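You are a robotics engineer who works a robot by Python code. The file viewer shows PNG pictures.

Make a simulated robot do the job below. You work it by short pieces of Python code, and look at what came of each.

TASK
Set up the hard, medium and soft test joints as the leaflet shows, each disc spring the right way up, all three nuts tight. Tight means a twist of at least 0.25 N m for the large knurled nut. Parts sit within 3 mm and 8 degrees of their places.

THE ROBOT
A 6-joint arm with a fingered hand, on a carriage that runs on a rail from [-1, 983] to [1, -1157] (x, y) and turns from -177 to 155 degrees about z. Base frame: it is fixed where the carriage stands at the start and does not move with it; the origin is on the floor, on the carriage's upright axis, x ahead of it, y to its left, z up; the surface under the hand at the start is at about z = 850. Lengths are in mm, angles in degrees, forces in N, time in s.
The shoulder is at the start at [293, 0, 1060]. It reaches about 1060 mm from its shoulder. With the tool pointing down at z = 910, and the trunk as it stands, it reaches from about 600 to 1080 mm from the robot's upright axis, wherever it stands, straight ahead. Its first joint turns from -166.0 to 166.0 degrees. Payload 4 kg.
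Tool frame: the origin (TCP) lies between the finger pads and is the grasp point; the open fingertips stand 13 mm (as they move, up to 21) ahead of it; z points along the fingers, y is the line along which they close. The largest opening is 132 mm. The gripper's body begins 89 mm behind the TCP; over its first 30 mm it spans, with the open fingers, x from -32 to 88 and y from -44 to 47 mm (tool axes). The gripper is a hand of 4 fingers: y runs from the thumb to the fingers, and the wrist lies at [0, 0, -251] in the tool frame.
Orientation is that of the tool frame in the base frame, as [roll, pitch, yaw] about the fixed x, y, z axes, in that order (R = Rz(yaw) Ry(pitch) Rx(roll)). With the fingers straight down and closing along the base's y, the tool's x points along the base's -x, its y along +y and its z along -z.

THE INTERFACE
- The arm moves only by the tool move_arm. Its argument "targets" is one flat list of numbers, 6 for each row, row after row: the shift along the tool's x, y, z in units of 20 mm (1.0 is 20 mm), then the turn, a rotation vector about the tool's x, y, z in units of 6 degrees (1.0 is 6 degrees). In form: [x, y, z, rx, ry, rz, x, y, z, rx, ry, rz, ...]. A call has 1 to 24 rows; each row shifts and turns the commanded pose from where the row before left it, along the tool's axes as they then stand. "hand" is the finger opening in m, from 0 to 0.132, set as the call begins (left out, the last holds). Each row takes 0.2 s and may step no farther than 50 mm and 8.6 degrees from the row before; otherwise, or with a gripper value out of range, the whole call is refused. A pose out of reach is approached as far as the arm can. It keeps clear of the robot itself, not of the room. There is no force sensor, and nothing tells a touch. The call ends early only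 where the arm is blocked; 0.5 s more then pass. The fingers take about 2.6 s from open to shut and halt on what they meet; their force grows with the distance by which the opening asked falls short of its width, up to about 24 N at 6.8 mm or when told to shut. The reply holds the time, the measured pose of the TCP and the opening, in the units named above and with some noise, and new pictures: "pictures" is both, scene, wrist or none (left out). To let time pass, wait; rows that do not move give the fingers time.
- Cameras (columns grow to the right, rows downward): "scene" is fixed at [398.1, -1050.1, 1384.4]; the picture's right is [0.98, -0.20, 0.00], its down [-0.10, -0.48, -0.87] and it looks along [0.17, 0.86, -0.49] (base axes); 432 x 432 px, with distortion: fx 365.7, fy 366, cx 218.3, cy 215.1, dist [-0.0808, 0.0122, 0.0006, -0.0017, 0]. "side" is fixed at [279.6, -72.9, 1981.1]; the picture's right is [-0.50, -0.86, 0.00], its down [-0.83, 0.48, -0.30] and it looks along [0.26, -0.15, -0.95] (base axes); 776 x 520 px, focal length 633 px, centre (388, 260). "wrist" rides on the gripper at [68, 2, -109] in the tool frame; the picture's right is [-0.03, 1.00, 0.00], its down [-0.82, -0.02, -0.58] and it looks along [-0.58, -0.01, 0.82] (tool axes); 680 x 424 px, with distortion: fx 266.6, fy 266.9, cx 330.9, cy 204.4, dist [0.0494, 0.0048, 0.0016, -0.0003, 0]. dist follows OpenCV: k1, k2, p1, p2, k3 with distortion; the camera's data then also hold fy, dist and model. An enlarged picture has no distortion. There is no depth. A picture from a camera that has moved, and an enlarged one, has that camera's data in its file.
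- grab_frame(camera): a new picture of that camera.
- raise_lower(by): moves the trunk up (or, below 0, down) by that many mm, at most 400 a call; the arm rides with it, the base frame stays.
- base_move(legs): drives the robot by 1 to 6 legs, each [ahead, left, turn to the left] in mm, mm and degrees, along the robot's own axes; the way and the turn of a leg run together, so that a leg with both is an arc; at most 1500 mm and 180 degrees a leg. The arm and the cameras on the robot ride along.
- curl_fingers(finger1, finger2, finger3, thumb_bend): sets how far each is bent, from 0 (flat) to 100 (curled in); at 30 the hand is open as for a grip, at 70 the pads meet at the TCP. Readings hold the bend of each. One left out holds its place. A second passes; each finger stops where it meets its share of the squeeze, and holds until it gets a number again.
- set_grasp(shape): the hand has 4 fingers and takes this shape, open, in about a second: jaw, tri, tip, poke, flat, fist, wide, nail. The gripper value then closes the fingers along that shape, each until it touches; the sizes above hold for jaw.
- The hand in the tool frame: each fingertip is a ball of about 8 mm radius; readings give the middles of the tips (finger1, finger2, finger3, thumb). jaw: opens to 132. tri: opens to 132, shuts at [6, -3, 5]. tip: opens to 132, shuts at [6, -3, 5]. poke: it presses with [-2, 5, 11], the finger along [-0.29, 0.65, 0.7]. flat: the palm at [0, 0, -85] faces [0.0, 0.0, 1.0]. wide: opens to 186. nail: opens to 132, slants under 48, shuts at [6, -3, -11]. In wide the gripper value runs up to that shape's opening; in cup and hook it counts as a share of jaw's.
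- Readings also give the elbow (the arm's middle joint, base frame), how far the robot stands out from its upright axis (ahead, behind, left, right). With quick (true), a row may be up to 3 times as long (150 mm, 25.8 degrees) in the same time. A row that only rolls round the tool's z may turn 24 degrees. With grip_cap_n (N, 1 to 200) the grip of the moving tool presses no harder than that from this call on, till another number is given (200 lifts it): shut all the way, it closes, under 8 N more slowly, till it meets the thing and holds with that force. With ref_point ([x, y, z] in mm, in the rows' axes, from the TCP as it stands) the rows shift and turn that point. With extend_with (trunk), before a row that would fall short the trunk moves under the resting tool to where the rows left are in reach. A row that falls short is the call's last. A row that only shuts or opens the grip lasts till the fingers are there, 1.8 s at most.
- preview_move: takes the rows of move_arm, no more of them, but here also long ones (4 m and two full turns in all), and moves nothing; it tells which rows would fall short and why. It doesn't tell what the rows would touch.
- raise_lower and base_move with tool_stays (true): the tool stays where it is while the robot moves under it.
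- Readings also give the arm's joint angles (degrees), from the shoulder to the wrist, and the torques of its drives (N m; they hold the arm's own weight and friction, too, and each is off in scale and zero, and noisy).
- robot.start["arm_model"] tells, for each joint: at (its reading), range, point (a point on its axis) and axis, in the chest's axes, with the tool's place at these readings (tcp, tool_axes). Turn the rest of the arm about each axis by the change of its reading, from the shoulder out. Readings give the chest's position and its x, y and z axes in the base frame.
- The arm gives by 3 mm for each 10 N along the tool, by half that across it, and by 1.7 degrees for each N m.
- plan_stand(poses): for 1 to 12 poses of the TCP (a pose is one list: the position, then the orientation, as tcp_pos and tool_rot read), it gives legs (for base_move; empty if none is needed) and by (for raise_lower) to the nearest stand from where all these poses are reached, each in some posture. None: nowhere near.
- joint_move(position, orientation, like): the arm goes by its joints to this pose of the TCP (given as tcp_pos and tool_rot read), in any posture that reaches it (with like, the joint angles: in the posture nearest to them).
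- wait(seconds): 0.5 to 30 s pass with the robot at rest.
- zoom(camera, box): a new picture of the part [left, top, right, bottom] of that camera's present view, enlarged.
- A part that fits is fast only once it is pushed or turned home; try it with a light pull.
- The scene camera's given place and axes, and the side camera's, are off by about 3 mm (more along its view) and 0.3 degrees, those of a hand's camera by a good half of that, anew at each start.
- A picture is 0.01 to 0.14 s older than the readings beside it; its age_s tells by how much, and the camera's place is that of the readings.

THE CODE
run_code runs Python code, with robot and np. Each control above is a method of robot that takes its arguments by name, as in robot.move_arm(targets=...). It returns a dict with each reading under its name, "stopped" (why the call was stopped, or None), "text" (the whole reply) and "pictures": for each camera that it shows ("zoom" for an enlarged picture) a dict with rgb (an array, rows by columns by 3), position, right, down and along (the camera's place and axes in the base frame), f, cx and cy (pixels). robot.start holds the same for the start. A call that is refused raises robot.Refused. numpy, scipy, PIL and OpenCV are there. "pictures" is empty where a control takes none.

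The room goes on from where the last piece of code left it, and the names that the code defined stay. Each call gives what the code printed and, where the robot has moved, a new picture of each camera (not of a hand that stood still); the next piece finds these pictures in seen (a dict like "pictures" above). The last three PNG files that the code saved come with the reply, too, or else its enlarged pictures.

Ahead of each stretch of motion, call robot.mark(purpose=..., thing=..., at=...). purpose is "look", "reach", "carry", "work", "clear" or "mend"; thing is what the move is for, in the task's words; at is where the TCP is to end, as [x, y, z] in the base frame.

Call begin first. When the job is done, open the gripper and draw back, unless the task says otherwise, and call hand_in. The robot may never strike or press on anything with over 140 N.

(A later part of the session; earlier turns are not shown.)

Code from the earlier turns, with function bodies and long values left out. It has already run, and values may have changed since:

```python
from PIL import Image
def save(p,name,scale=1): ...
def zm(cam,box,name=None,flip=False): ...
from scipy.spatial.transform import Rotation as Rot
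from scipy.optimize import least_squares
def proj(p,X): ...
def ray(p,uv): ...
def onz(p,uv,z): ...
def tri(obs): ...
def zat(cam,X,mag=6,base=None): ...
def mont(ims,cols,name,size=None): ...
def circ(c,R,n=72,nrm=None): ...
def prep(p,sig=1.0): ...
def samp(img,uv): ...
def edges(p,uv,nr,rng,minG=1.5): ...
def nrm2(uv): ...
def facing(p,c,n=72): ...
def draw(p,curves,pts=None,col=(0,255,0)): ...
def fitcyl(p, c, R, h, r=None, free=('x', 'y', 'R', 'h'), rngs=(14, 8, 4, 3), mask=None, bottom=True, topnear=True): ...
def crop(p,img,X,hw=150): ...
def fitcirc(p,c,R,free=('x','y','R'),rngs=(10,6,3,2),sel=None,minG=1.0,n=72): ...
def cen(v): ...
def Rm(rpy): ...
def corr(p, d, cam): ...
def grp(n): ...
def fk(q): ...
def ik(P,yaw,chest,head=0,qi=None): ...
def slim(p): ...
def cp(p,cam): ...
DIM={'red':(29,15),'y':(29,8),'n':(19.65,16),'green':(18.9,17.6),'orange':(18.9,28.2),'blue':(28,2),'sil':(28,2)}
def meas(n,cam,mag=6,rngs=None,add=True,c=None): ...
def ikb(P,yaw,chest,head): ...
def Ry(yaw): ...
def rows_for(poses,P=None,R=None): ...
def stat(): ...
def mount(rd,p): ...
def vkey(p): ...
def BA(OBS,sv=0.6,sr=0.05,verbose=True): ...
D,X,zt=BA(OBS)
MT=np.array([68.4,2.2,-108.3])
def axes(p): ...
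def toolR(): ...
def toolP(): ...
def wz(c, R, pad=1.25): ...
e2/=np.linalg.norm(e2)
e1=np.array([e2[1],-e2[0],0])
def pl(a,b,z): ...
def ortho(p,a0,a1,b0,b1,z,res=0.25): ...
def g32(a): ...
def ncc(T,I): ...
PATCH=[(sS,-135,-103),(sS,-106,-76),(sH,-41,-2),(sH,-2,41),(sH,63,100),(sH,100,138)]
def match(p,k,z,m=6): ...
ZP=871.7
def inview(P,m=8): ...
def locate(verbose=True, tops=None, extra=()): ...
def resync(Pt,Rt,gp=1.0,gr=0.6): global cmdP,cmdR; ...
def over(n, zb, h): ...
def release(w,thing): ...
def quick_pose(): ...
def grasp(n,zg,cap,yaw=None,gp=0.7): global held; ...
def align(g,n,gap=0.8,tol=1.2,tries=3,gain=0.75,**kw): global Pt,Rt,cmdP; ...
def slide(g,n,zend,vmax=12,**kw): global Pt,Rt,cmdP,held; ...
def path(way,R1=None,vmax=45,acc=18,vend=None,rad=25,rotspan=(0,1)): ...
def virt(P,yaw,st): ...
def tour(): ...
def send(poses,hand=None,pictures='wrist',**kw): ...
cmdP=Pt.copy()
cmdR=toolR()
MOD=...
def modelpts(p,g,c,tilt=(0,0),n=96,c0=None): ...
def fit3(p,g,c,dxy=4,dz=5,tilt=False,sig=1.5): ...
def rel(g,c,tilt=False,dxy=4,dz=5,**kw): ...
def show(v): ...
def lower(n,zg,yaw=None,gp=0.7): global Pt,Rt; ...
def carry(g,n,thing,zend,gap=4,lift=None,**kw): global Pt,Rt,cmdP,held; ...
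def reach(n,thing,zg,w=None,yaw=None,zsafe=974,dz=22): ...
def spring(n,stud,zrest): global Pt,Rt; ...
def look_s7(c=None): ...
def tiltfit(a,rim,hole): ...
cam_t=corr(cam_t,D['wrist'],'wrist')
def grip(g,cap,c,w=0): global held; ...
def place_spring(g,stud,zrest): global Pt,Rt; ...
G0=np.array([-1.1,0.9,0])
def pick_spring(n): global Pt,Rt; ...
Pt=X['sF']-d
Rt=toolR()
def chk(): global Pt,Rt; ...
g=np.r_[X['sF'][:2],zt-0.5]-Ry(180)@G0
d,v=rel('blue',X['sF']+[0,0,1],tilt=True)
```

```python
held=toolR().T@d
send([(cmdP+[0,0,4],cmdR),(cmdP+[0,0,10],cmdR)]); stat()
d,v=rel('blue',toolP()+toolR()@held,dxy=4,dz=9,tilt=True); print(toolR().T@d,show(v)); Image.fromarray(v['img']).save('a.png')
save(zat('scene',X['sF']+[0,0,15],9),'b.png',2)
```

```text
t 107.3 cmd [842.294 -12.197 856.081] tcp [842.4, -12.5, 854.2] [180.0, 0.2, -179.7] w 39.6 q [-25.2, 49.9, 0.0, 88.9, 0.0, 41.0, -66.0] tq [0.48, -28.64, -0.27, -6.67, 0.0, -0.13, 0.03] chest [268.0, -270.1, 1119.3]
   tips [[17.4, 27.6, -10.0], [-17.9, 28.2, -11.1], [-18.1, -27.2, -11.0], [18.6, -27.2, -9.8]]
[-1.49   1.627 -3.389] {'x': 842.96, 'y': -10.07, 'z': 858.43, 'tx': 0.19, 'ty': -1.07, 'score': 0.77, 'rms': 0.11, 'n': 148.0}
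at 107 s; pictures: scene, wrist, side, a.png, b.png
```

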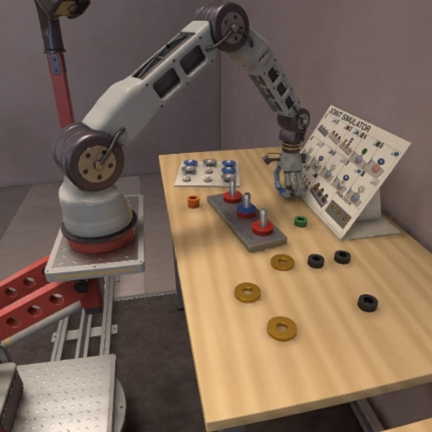

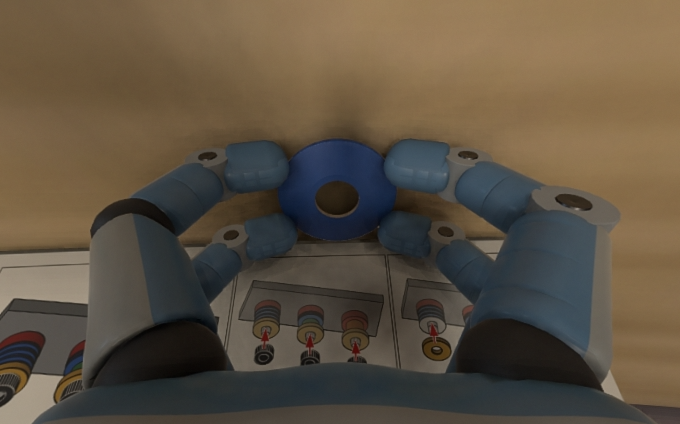

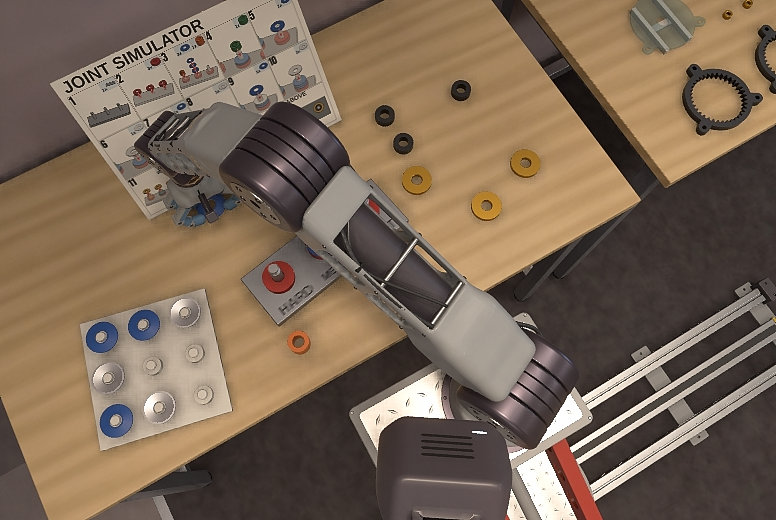

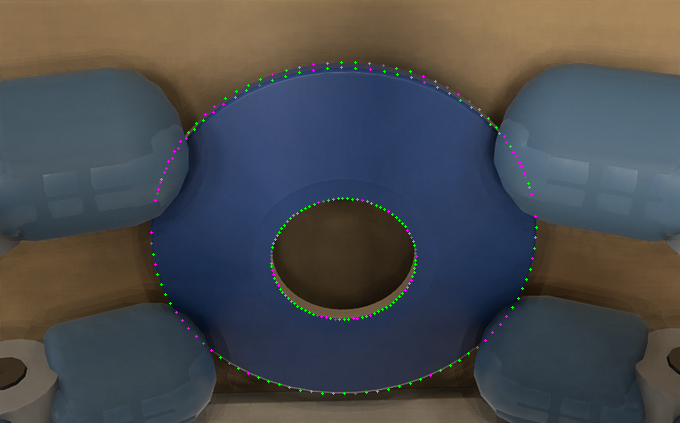

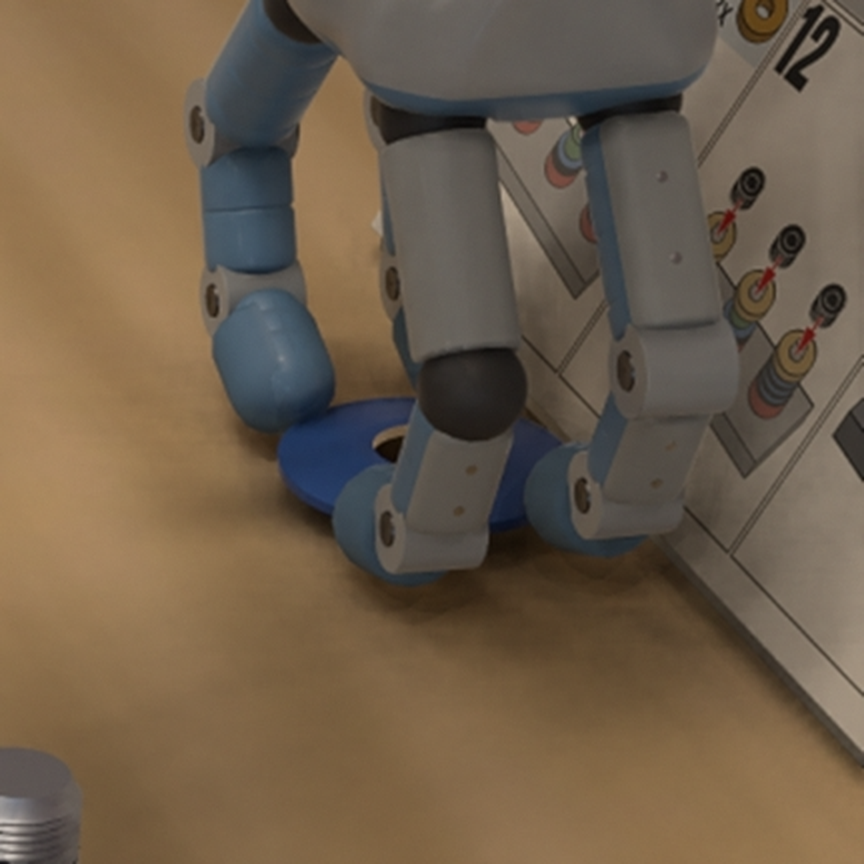

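```python
d,v=rel('blue',toolP()+toolR()@held,dxy=2,dz=3); h1=toolR().T@d
r=robot.wait(seconds=2); curw=robot.grab_frame(camera='wrist')['pictures']['wrist']
d,v=rel('blue',toolP()+toolR()@held,dxy=2,dz=3); held=toolR().T@d; print(h1,held,r['gripper_width'],show(fit3(v['p'],'blue',cen(v),1,1,tilt=True)))
```

```text
[-1.338  1.615 -3.474] [-1.346  1.623 -3.458] 39.6 {'x': 843.0, 'y': -10.12, 'z': 858.12, 'tx': -0.24, 'ty': -0.81, 'score': 0.77, 'rms': 0.1, 'n': 136.0}
at 109 s; pictures: scene, wrist, side, 454_zoom.png, 457_zoom.png
```

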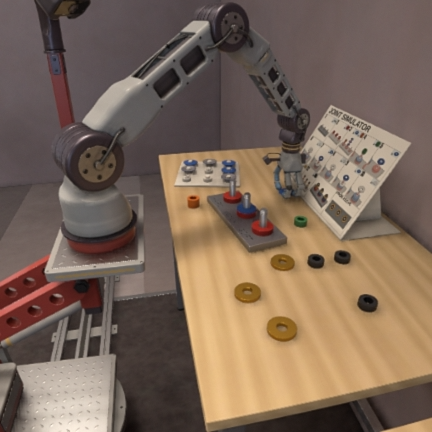

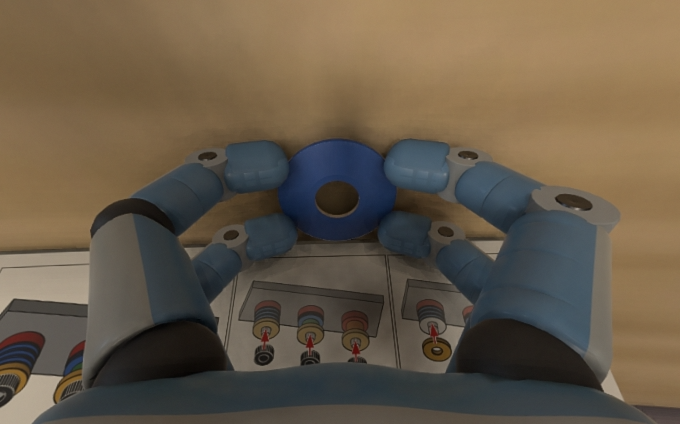

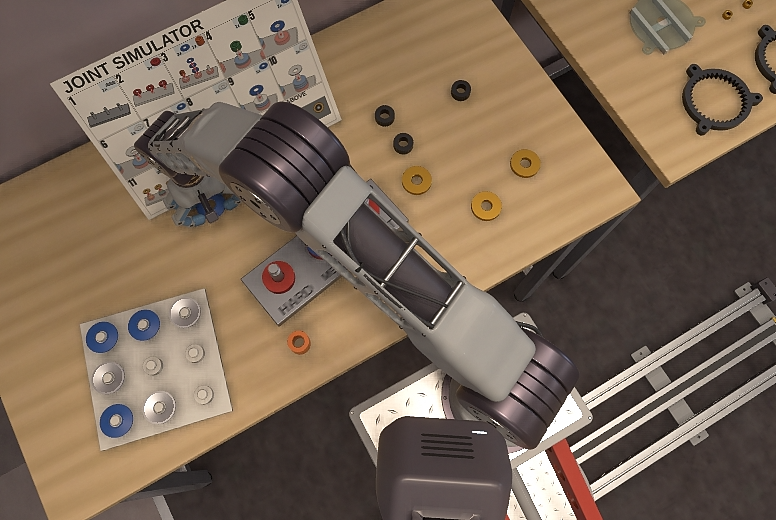

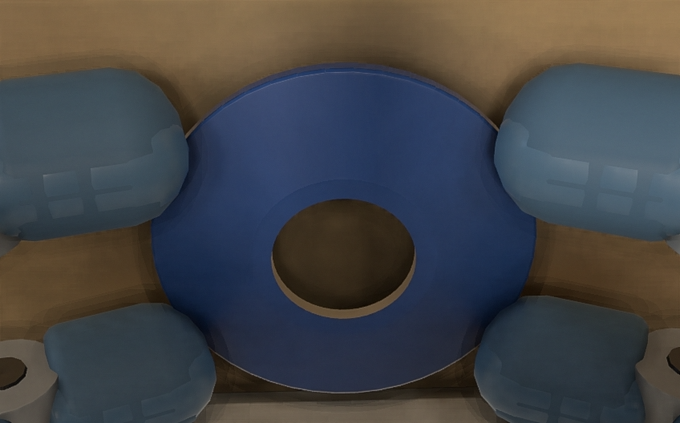

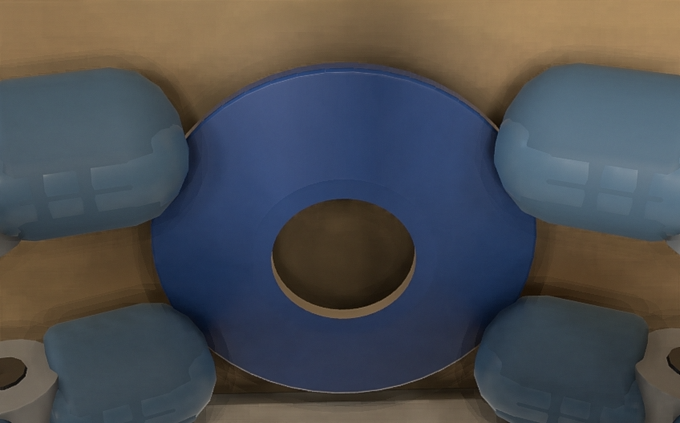

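```python
def onx(uv,x): 
    d=ray(cam_t,uv)[0]; o=cam_t['position']; return o+d*(x-o[0])/d[0]
print('distal pin',onx((467,156),26.7),'middle pin',onx((572,201),28),'knuckle edge',onx((620,215),27))
YAW=155
resync(*quick_pose(),0.6,0.3)
err=carry('blue','med','disc spring',ZP+15+5.8,gap=3,tops=[])
```

```text
distal pin [ 26.7    47.49  -21.471] middle pin [ 28.     60.245 -51.589] knuckle edge [ 27.     67.739 -56.162]
t 112.5 cmd [ 659.471 -157.054  938.512] tcp [660.8, -156.7, 938.1] [-179.9, 0.2, 155.0] w 38.3 q [-17.0, 21.4, 0.0, 129.8, -0.3, 28.8, -48.8] tq [0.58, -17.56, -0.44, -5.18, 0.07, -0.21, -0.01] chest [268.1, -270.1, 1119.3]
   tips [[17.4, 27.6, -10.0], [-18.3, 26.7, -10.7], [-18.1, -27.2, -11.0], [18.8, -26.0, -11.3]]
held [-1.65   2.012 -3.501] slip [-0.304  0.389 -0.043] {'x': 663.49, 'y': -156.73, 'z': 942.19, 'tx': -0.0, 'ty': -0.0, 'score': 0.77, 'rms': 0.11, 'n': 123.0} tilt [np.float64(-0.0), np.float64(-1.1)]
locate ['t2'] shift [-0.212 -0.04  -0.128 -0.01   0.    -0.001] sd [0.224 0.343 0.799] res 0.1
off cmd [ 1.466 -0.87   0.047] underside - stud top [ 1.901 -0.641  3.093]
at 113 s; pictures: scene, wrist, side, rel.png
```

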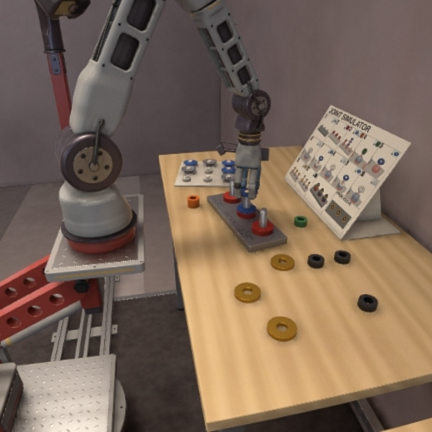

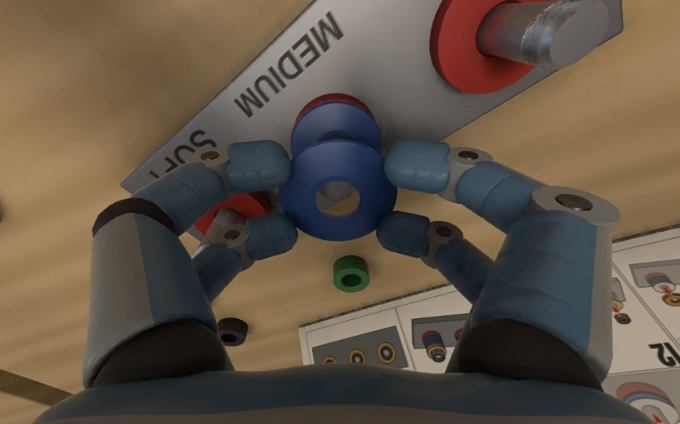

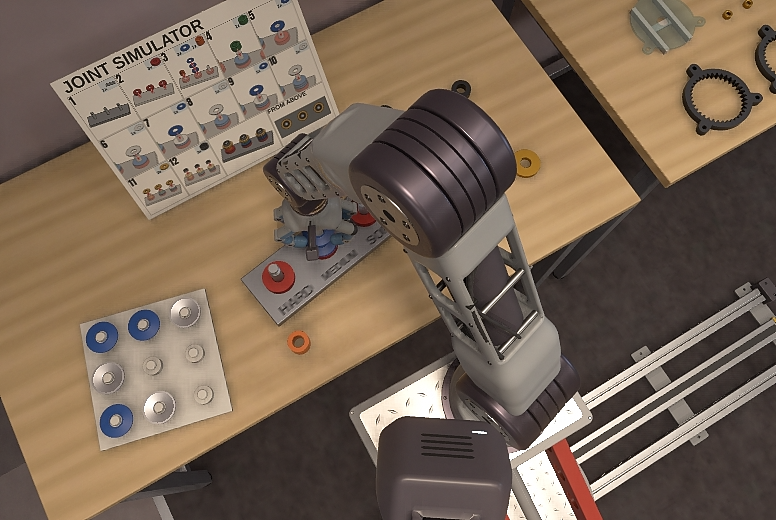

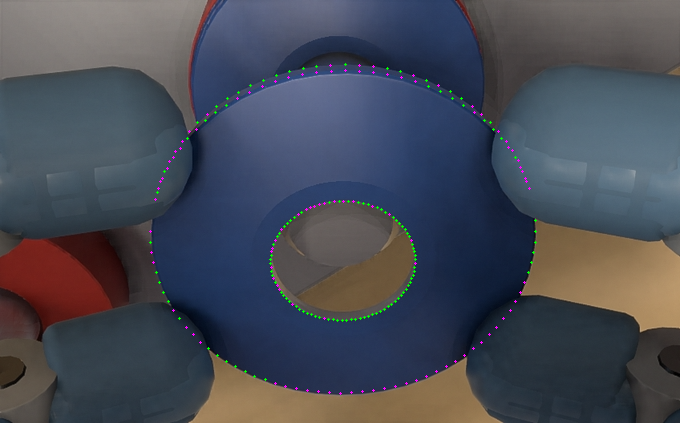

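```python
import inspect
MOD['stud']=[(7.92,0,'all',1)]
def locate(verbose=True,tops=None,extra=()):
    ob=[];ims=[]
    for k,(src,b0,b1) in enumerate(PATCH):
        c=pl(-50.5,(b0+b1)/2,ZP)
        if not inview(pl(np.array([-59,-59,-42,-42]),np.array([b0+2,b1-2,b0+2,b1-2]),ZP),0): continue
        p=wz(c,26); s,mx=match(p,k,ZP,m=4)
        if mx>0.8: ob.append(('t%d'%k,c,c+s[0]*e1+s[1]*e2,p['position'],0.1))
    if len(ob)<3:
      for n in ['soft','med','hard']:
        c=X[n]
        if not inview(circ(c,9),2) or np.linalg.norm((c-toolP())[:2])<45 or (toolR().T@(c-toolP()))[1]<0: continue
        p=wz(c,13); v=fit3(p,'stud',c,dxy=2.5,dz=0,sig=2); v=fitcirc(p,onz(p,proj(p,cen(v))[0],c[2]),7.92,free=('x','y'),rngs=(4,3,2),minG=0.25); ims.append(v['img'])
        if v['rms']<0.4 and v['n']>28: ob.append((n,c,cen(v),p['position'],0.12))
    pr=np.array(r['tcp_pos'])+[0,0,0.7]-toolP()
    def res(x):
        o=[]
        for n,c,a,C,sg in ob:
            dd=Rot.from_rotvec(np.radians(x[3:])).apply(a-C); dd/=np.linalg.norm(dd); o+=list(np.cross(c-(C+x[:3]),dd)/sg)
        return np.r_[o,(x[:3]-pr/2)/0.7,x[3:]/0.06]
    s=least_squares(res,np.zeros(6),loss='soft_l1'); sd=np.sqrt(np.diag(np.linalg.inv(s.jac.T@s.jac)))
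    Rc=Rot.from_rotvec(np.radians(s.x[3:])).as_matrix(); Rt=Rc@toolR(); Pt=curw['position']+s.x[:3]-Rt@MT
    if verbose: print('locate',[o[0] for o in ob],'shift',s.x[:3],'sd',sd[:3],'res',np.round(np.abs(s.fun[:-6]).max() if ob else 0,1))
    return Pt,Rt
Pt,Rt=locate(); print(Pt+Rt@(held+[0,0,2])-X['med'])
err=align('blue','med',gap=-1.0,tol=0.8,gain=0.8)
assert np.linalg.norm(err[:2])<1.0
e=slide('blue','med',ZP+15+5.8+3)
save(zat('scene',np.r_[X['med'][:2],900],9),'b.png',2)
```

```text
locate ['t2', 't3'] shift [-0.236 -0.007  0.026] sd [0.196 0.221 0.471] res 0.2
[ 1.876 -0.605  3.246]
locate ['t2', 't3', 'hard'] shift [0.324 0.872 0.103] sd [0.171 0.198 0.172] res 0.3
  moved [-1.501  0.484 -3.396] -> underside - stud top [-0.638  0.188 -1.095] [-179.9, 0.2, 155.0]
t 115.0 cmd [ 659.031 -157.278  893.999] tcp [659.4, -157.0, 894.6] [-179.9, 0.3, 155.0] w 36.7 q [-17.2, 26.9, 0.0, 130.9, -0.4, 22.1, -48.4] tq [0.8, -17.41, -0.28, -2.03, -0.04, 0.67, 0.03] chest [268.1, -270.0, 1119.3]
   tips [[17.6, 26.4, -10.9], [-17.8, 27.3, -11.7], [-18.5, -28.3, -11.2], [19.3, -21.7, -13.6]]
locate ['t2', 't3'] shift [-0.149  0.141 -0.11 ] sd [0.164 0.19  0.406] res 0.2
held [-1.848  1.014 -2.907] slip [-0.199 -0.998  0.594] underside - aim [-0.267 -0.22   1.015]
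at 115 s; pictures: scene, wrist, side, rel.png, b.png
```

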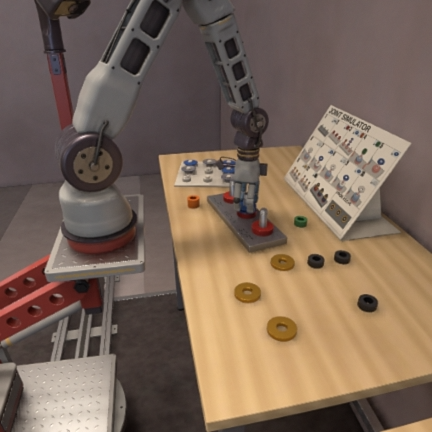

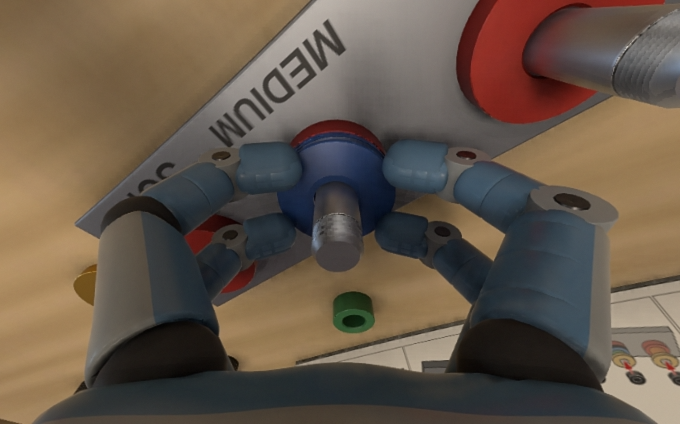

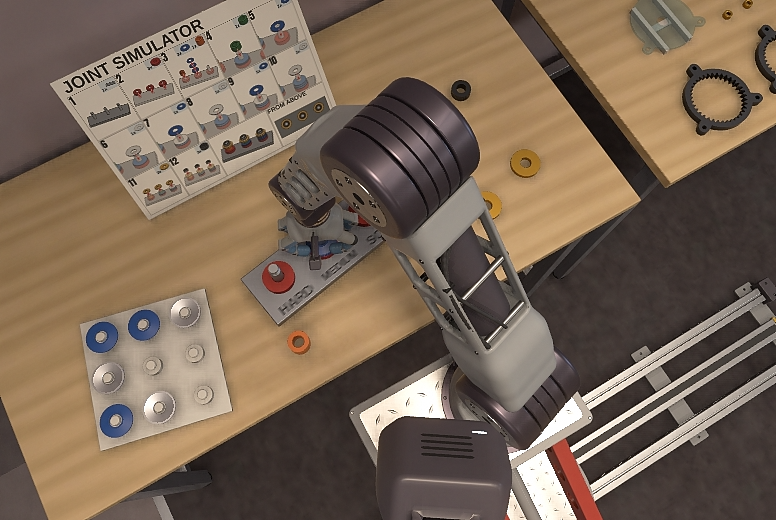

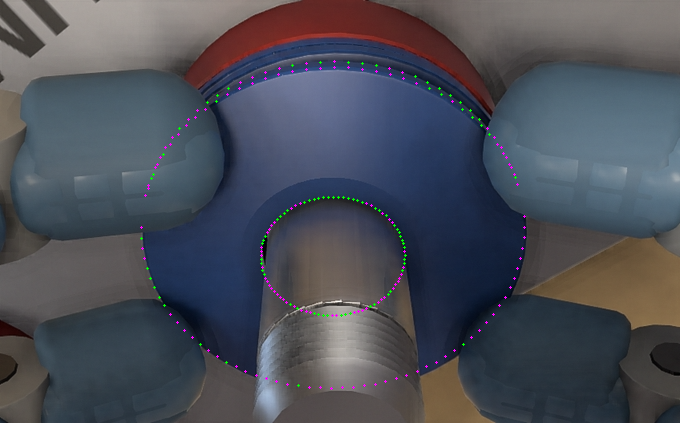

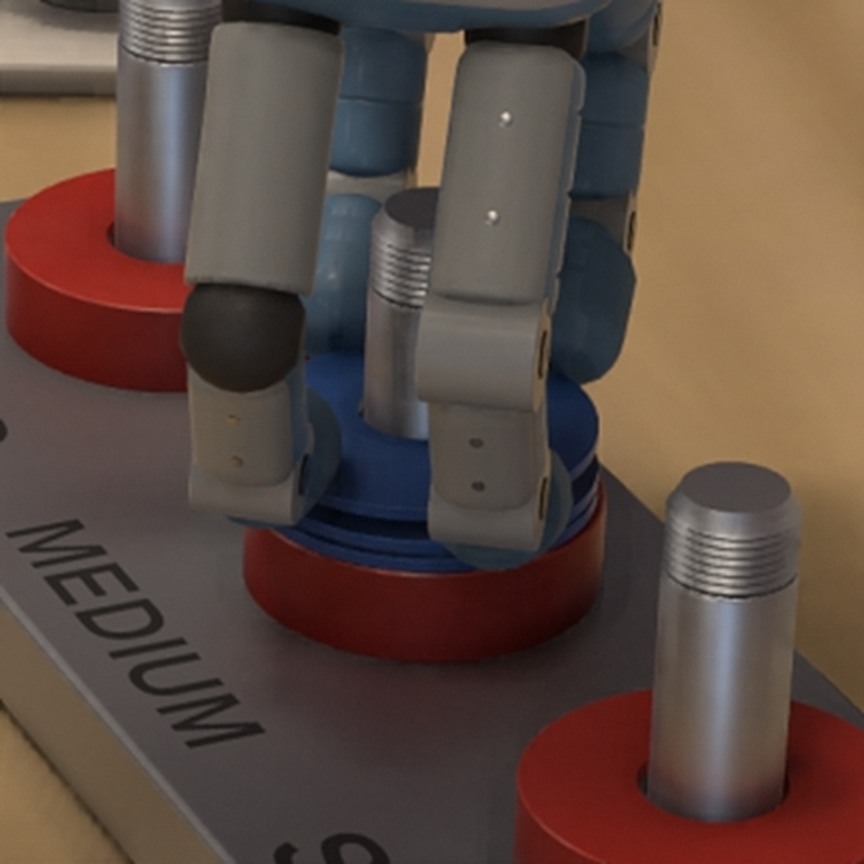

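```python
resync(Pt,Rt,0.3,0.3)
release(50,'disc spring'); stat()
d,v=rel('blue',np.r_[X['med'][:2],ZP+23]+toolP()-Pt,dxy=2,dz=4); print('lying at',Pt+d-np.r_[X['med'][:2],ZP],show(v))
Image.fromarray(v['img']).save('rel.png')
save(zat('scene',np.r_[X['med'][:2],900],9),'b.png',2)
```

```text
t 115.8 cmd [ 659.024 -157.048  894.48 ] tcp [657.7, -156.9, 894.7] [-179.9, 0.2, 155.0] w 49.6 q [-17.2, 26.9, 0.0, 131.1, -0.4, 22.0, -48.4] tq [0.29, -18.86, -0.38, -3.86, 0.02, -0.25, 0.04] chest [268.1, -270.1, 1119.3]
   tips [[17.9, 33.6, -9.2], [-18.0, 33.8, -8.8], [-18.1, -32.5, -9.1], [19.0, -33.3, -10.3]]
lying at [ 1.039  0.478 23.714] {'x': 662.57, 'y': -155.82, 'z': 895.53, 'tx': 0.0, 'ty': 0.0, 'score': 0.61, 'rms': 0.2, 'n': 123.0}
at 116 s; pictures: scene, wrist, side, rel.png, b.png
```

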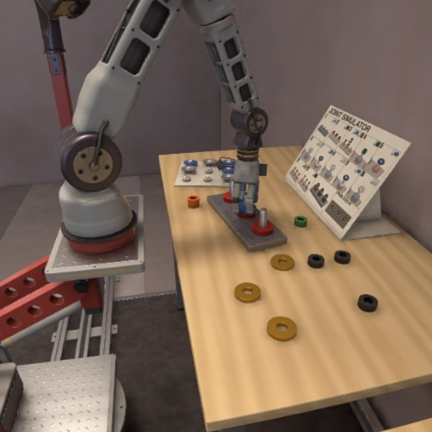

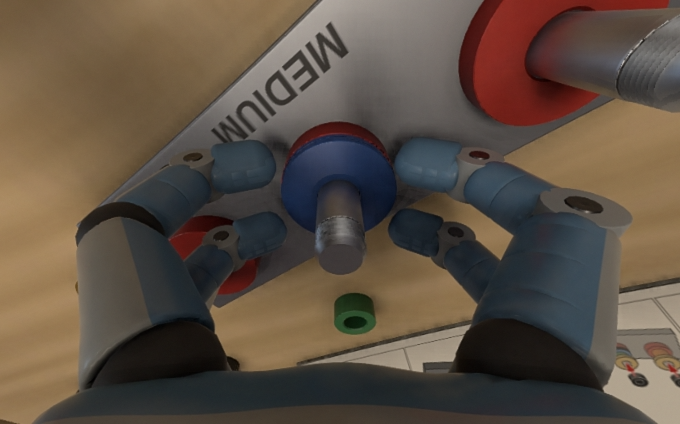

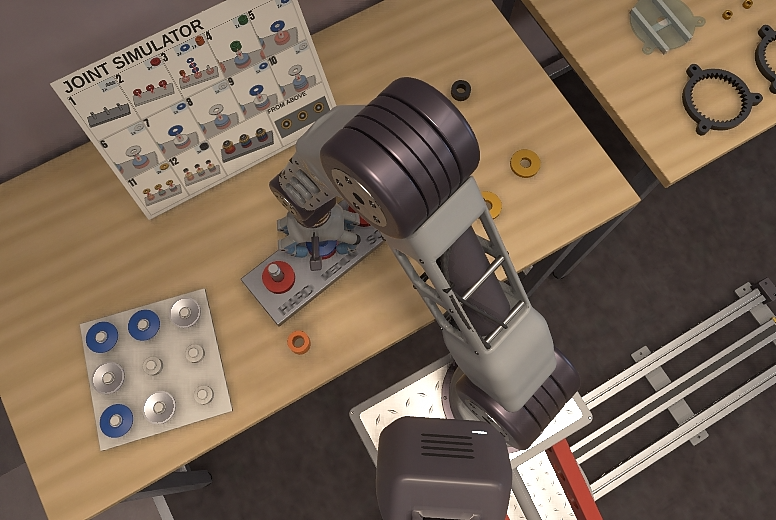

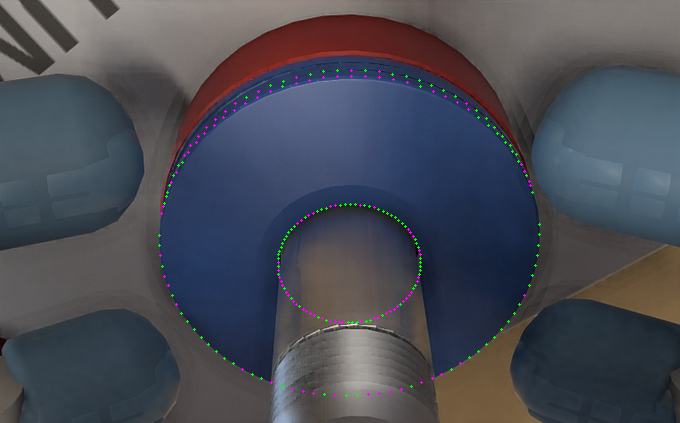

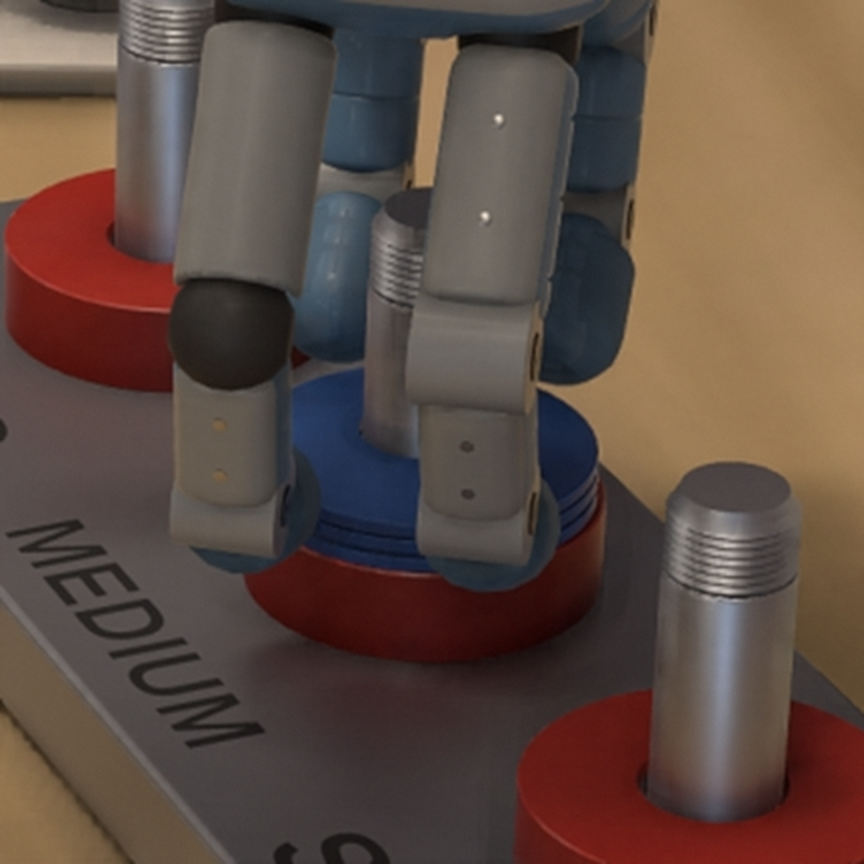

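```python
YAW=167
robot.mark(purpose='clear',thing='disc spring',at=[620,-125,975])
keep=cmdP.copy(); ps=[(keep+[0,0,5],cmdR),(keep+[0,0,15],cmdR)]; cmdP=ps[-1][0]
ps+=path([np.r_[keep[:2],978],[560,-70,972]],Ry(YAW),acc=30,rad=25,rotspan=(0.4,1)); cmdP=keep
send(ps,pictures='none')
r=robot.set_grasp(shape='jaw')
g=np.r_[X['orange'][:2],zt+22]-Ry(YAW)@G0
robot.mark(purpose='reach',thing='orange sleeve',at=list(g))
send(path([g+[0,0,65],g+[0,0,30]],Ry(YAW),vmax=16,acc=12,rad=30),hand=48); stat()
d,v=rel('orange',X['orange']); Pt=X['orange']-d; Rt=toolR(); print(Pt-cmdP,quick_pose()[0]-cmdP,show(v)); Image.fromarray(v['img']).save('rel.png')
save(zat('scene',np.r_[X['med'][:2],900],9),'b.png',2)
```

```text
t 121.7 cmd [521.894 -35.311 901.581] tcp [520.8, -32.8, 900.1] [180.0, 0.1, 167.1] w 46.5 q [-44.1, 21.7, 0.0, 140.7, -0.4, 17.5, -33.5] tq [0.49, -16.38, -0.29, -3.42, 0.05, -0.16, -0.03] chest [268.0, -270.1, 1119.3]
   tips [[18.3, 29.3, 4.5], [-18.4, 29.0, 5.1], [-18.4, -28.6, 5.3], [18.2, -32.4, 5.5]]
[-0.34   1.351 -1.859] [-1.185  1.891 -0.621] {'x': 522.23, 'y': -34.76, 'z': 879.88, 'tx': 0.0, 'ty': 0.0, 'score': 0.61, 'rms': 0.14, 'n': 87.0}
at 122 s; pictures: scene, wrist, side, rel.png, b.png
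```

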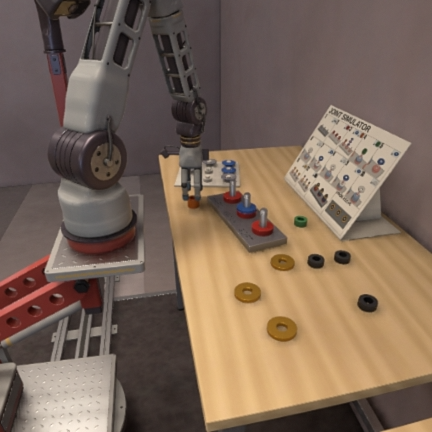

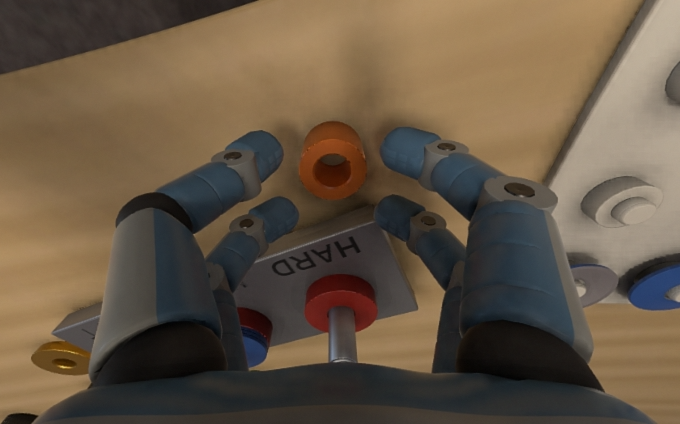

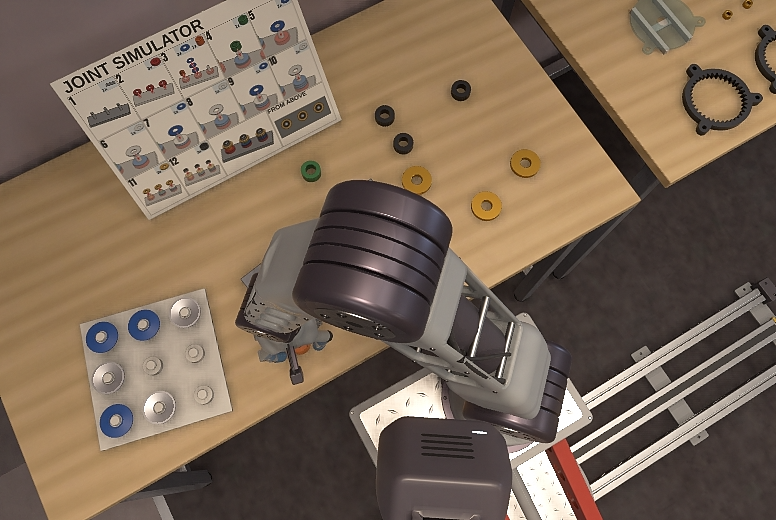

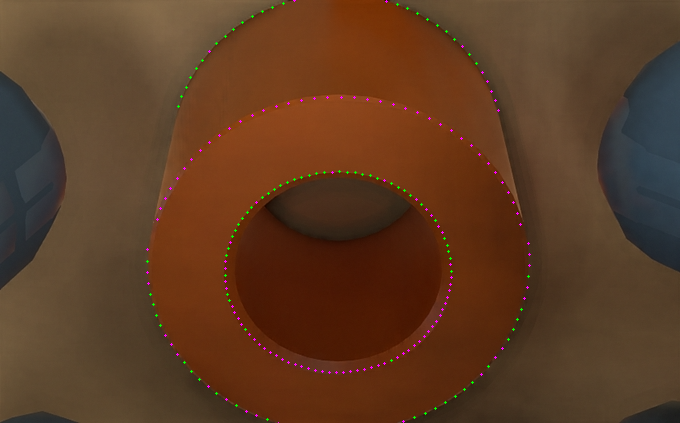

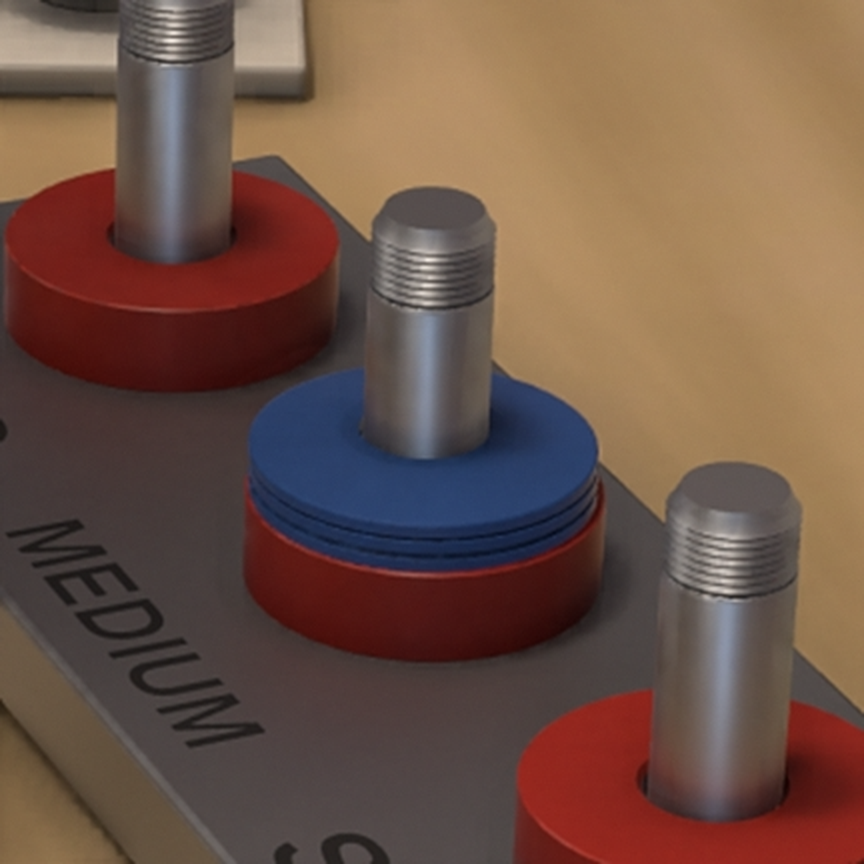

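```python
def rel(g,c,tilt=False,dxy=4,dz=5,**kw):
    R,h=DIM[g]; p=wz(np.array(c)-[0,0,h/2.2],R+h*0.22,1.25); v=fit3(p,g,c,dxy,dz,tilt); v['p']=p
    return cen(v)-toolP(),v
e=lower('orange',zt+22,gp=0.6)
v=grip('orange',12,[0,0,6])
```

```text
at grip: part in tool axes [-1.599  0.916 -6.435] tcp-aim [-0.468  0.105 -0.242] {'x': 522.67, 'y': -34.55, 'z': 878.15, 'tx': -0.0, 'ty': 0.0, 'score': 0.75, 'rms': 0.16, 'n': 101.0}
t 125.0 cmd [521.894 -35.311 871.581] tcp [519.6, -35.1, 871.1] [180.0, 0.1, 167.1] w 18.5 q [-44.0, 26.3, 0.0, 141.1, -0.6, 12.5, -33.4] tq [0.37, -16.86, 0.03, -3.41, -0.03, -0.23, 0.04] chest [268.1, -270.1, 1119.2]
   tips [[17.8, 14.3, 3.7], [-18.0, 16.4, 4.9], [-18.1, -16.2, 5.6], [18.9, -15.8, 3.9]]
held [-1.307  0.933 -6.931] {'x': 522.39, 'y': -34.58, 'z': 878.35, 'tx': 0.0, 'ty': 0.0, 'score': 0.59, 'rms': 0.2, 'n': 90.0, 'tilt': 0.15}
at 125 s; pictures: scene, wrist, side, rel.png
```

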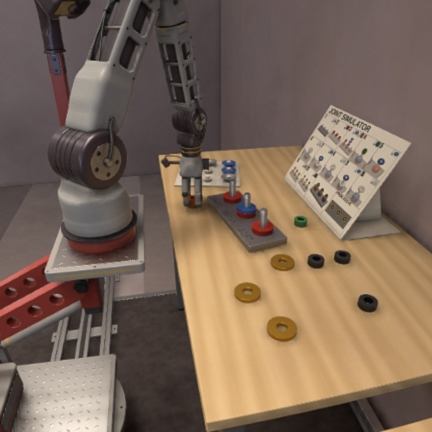

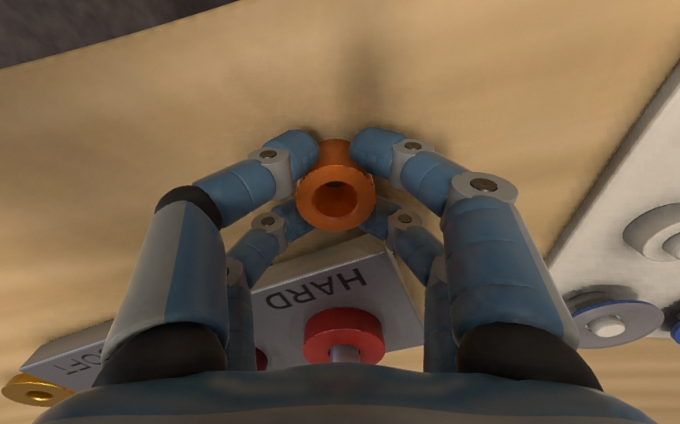

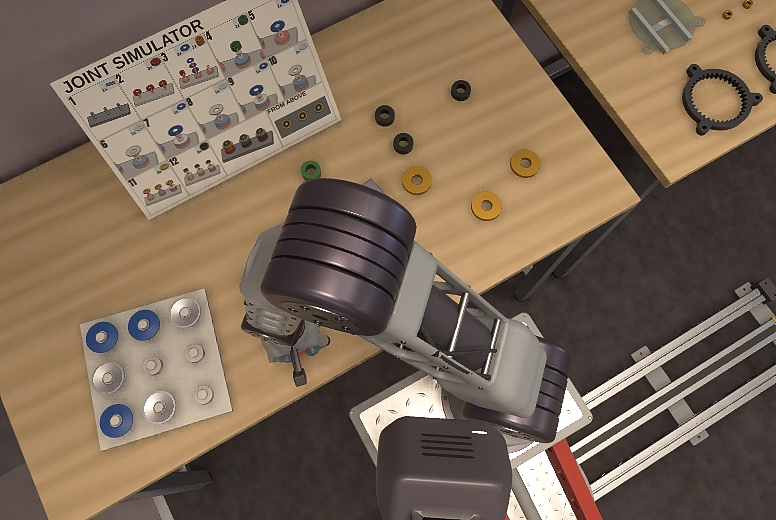

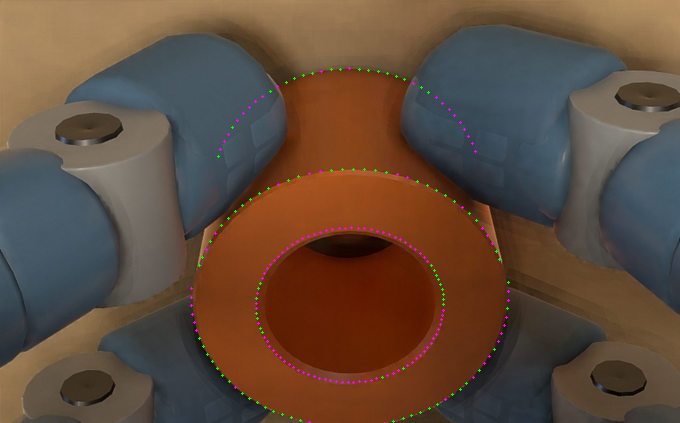

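```python
resync(Pt,Rt,0.5,0.3)
err=carry('orange','hard','orange sleeve',ZP+15)
assert 12<r['gripper_width']<24
err=align('orange','hard',tol=1.0,gain=0.8)
assert np.linalg.norm(err[:2])<1.2
e=slide('orange','hard',ZP+15+0.8)
```

```text
t 127.7 cmd [641.967 -58.4   962.239] tcp [641.3, -56.8, 963.7] [179.9, -0.1, 167.0] w 17.4 q [-30.4, 20.4, 0.0, 125.4, 0.3, 34.2, -47.8] tq [-0.12, -17.88, -0.34, -5.64, 0.04, -0.21, 0.12] chest [268.1, -270.1, 1119.3]
   tips [[17.8, 13.0, 4.7], [-18.1, 15.6, 4.2], [-18.1, -16.2, 5.6], [19.7, -14.0, 4.3]]
held [-2.169  0.726 -5.688] slip [-0.862 -0.207  1.243] {'x': 643.7, 'y': -57.39, 'z': 967.92, 'tx': 0.0, 'ty': 0.0, 'score': 0.61, 'rms': 0.27, 'n': 76.0} tilt [np.float64(0.7), np.float64(1.2)]
locate ['t0', 't1', 't2', 't3', 't4', 't5'] shift [ 0.379 -0.721  1.043] sd [0.217 0.173 0.243] res 0.2
off cmd [-0.134  0.099  1.049] underside - stud top [ 0.657 -0.233  3.806]
t 130.2 cmd [641.174 -58.004 910.012] tcp [640.9, -57.6, 910.0] [179.9, -0.1, 167.0] w 17.0 q [-30.5, 26.6, 0.0, 126.9, 0.2, 26.4, -47.6] tq [0.62, -19.11, -0.25, -4.72, -0.15, -0.3, 0.06] chest [268.0, -270.1, 1119.3]
   tips [[17.8, 13.0, 4.7], [-18.1, 15.6, 4.2], [-18.1, -16.2, 5.6], [19.7, -14.0, 4.3]]
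locate ['t2', 't3', 't4', 't5'] shift [-0.679 -0.798 -0.45 ] sd [0.168 0.161 0.219] res 0.3
held [-1.264  0.614 -6.786] slip [ 0.905 -0.112 -1.099] underside - aim [-0.844  0.05   1.545]
at 130 s; pictures: scene, wrist, side, rel.png
```

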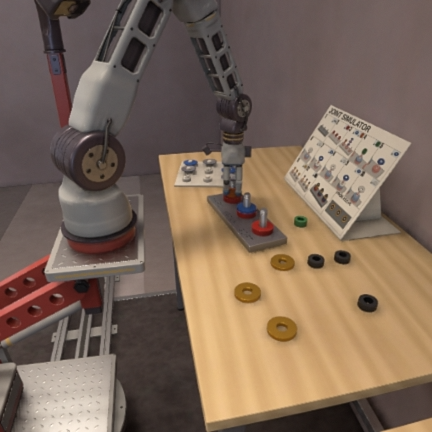

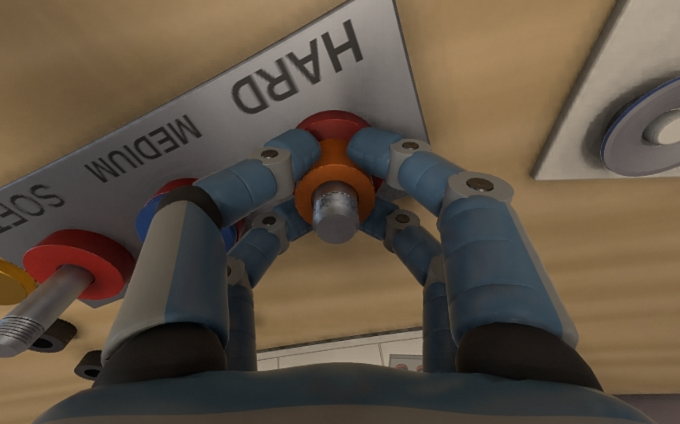

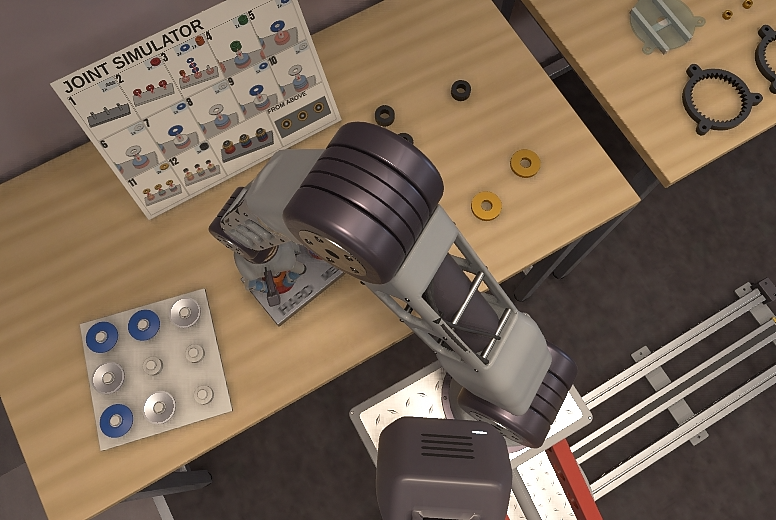

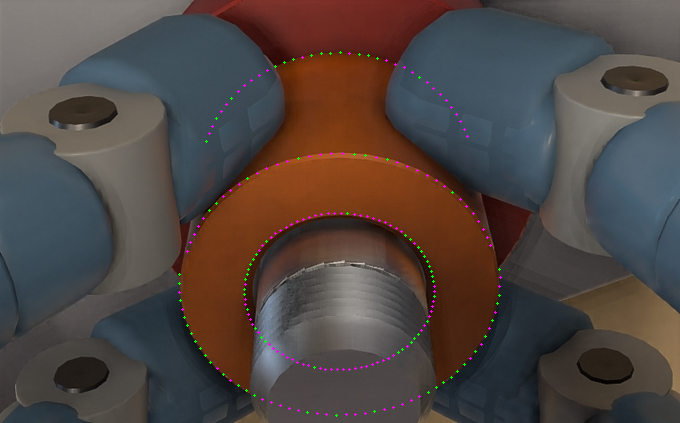

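```python
resync(Pt,Rt,0.3,0.3)
release(44,'orange sleeve')
Pt,Rt=reach('green','green sleeve',zt+18,dz=24)
e=lower('green',zt+18,gp=0.6)
assert np.linalg.norm(e)<3
v=grip('green',12,[0,0,-0.4]); assert 12<r['gripper_width']<24
resync(Pt,Rt,0.5,0.3)
err=carry('green','med','green sleeve',ZP+25.7)
```

```text
t 134.9 cmd [ 807.958 -209.951  891.581] tcp [806.9, -209.7, 890.9] [179.9, -0.2, 167.0] w 43.7 q [-7.1, 38.4, 0.0, 106.7, 0.2, 35.1, -71.0] tq [0.68, -24.78, -0.41, -6.3, -0.01, -0.26, -0.01] chest [268.1, -270.1, 1119.3]
   tips [[17.4, 30.0, 4.7], [-18.5, 30.1, 4.6], [-18.1, -30.0, 5.0], [18.5, -30.9, 4.6]]
by part [-0.126 -1.365 -1.392] by readings [-0.783 -0.366 -0.569] {'x': 808.85, 'y': -208.94, 'z': 868.22, 'tx': 0.0, 'ty': 0.0, 'score': 0.74, 'rms': 0.14, 'n': 104.0}
at grip: part in tool axes [0.294 0.201 0.517] tcp-aim [1.517 0.366 0.216] {'x': 808.11, 'y': -208.98, 'z': 867.87, 'tx': 0.0, 'ty': 0.0, 'score': 0.73, 'rms': 0.15, 'n': 107.0}
t 137.5 cmd [ 807.958 -209.951  867.581] tcp [807.9, -209.3, 869.1] [179.9, -0.1, 167.1] w 16.6 q [-7.3, 40.8, 0.0, 106.4, 0.2, 32.8, -70.9] tq [0.77, -25.05, -0.43, -5.65, 0.01, -0.28, -0.05] chest [268.1, -270.1, 1119.3]
   tips [[18.5, 17.9, 4.5], [-17.8, 17.9, 4.9], [-17.6, -15.6, 5.3], [18.3, -15.1, 4.6]]
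held [-0.708  2.171  0.258] {'x': 809.44, 'y': -207.49, 'z': 867.84, 'tx': 0.0, 'ty': 0.0, 'score': 0.64, 'rms': 0.22, 'n': 106.0, 'tilt': 0.74}
t 140.1 cmd [ 660.198 -158.107  958.828] tcp [659.9, -157.3, 958.5] [179.9, -0.1, 167.0] w 16.1 q [-17.0, 18.7, 0.0, 129.2, 0.2, 32.1, -61.2] tq [0.83, -17.44, -0.31, -5.84, 0.09, -0.1, -0.02] chest [268.1, -270.1, 1119.3]
   tips [[18.7, 16.4, 4.2], [-18.5, 16.2, 4.0], [-17.3, -13.9, 3.5], [18.9, -13.5, 5.3]]
held [-0.447  1.899 -0.993] slip [ 0.261 -0.271 -1.251] {'x': 659.71, 'y': -155.48, 'z': 961.22, 'tx': 0.0, 'ty': 0.0, 'score': 0.57, 'rms': 0.13, 'n': 76.0} tilt [np.float64(0.8), np.float64(-0.1)]
locate ['t0', 't1', 't2', 't3'] shift [ 0.806 -0.    -0.385] sd [0.213 0.202 0.239] res 0.2
off cmd [-0.538  0.867  1.021] underside - stud top [-0.887  0.698  6.274]
at 140 s; pictures: scene, wrist, side, rel.png
```

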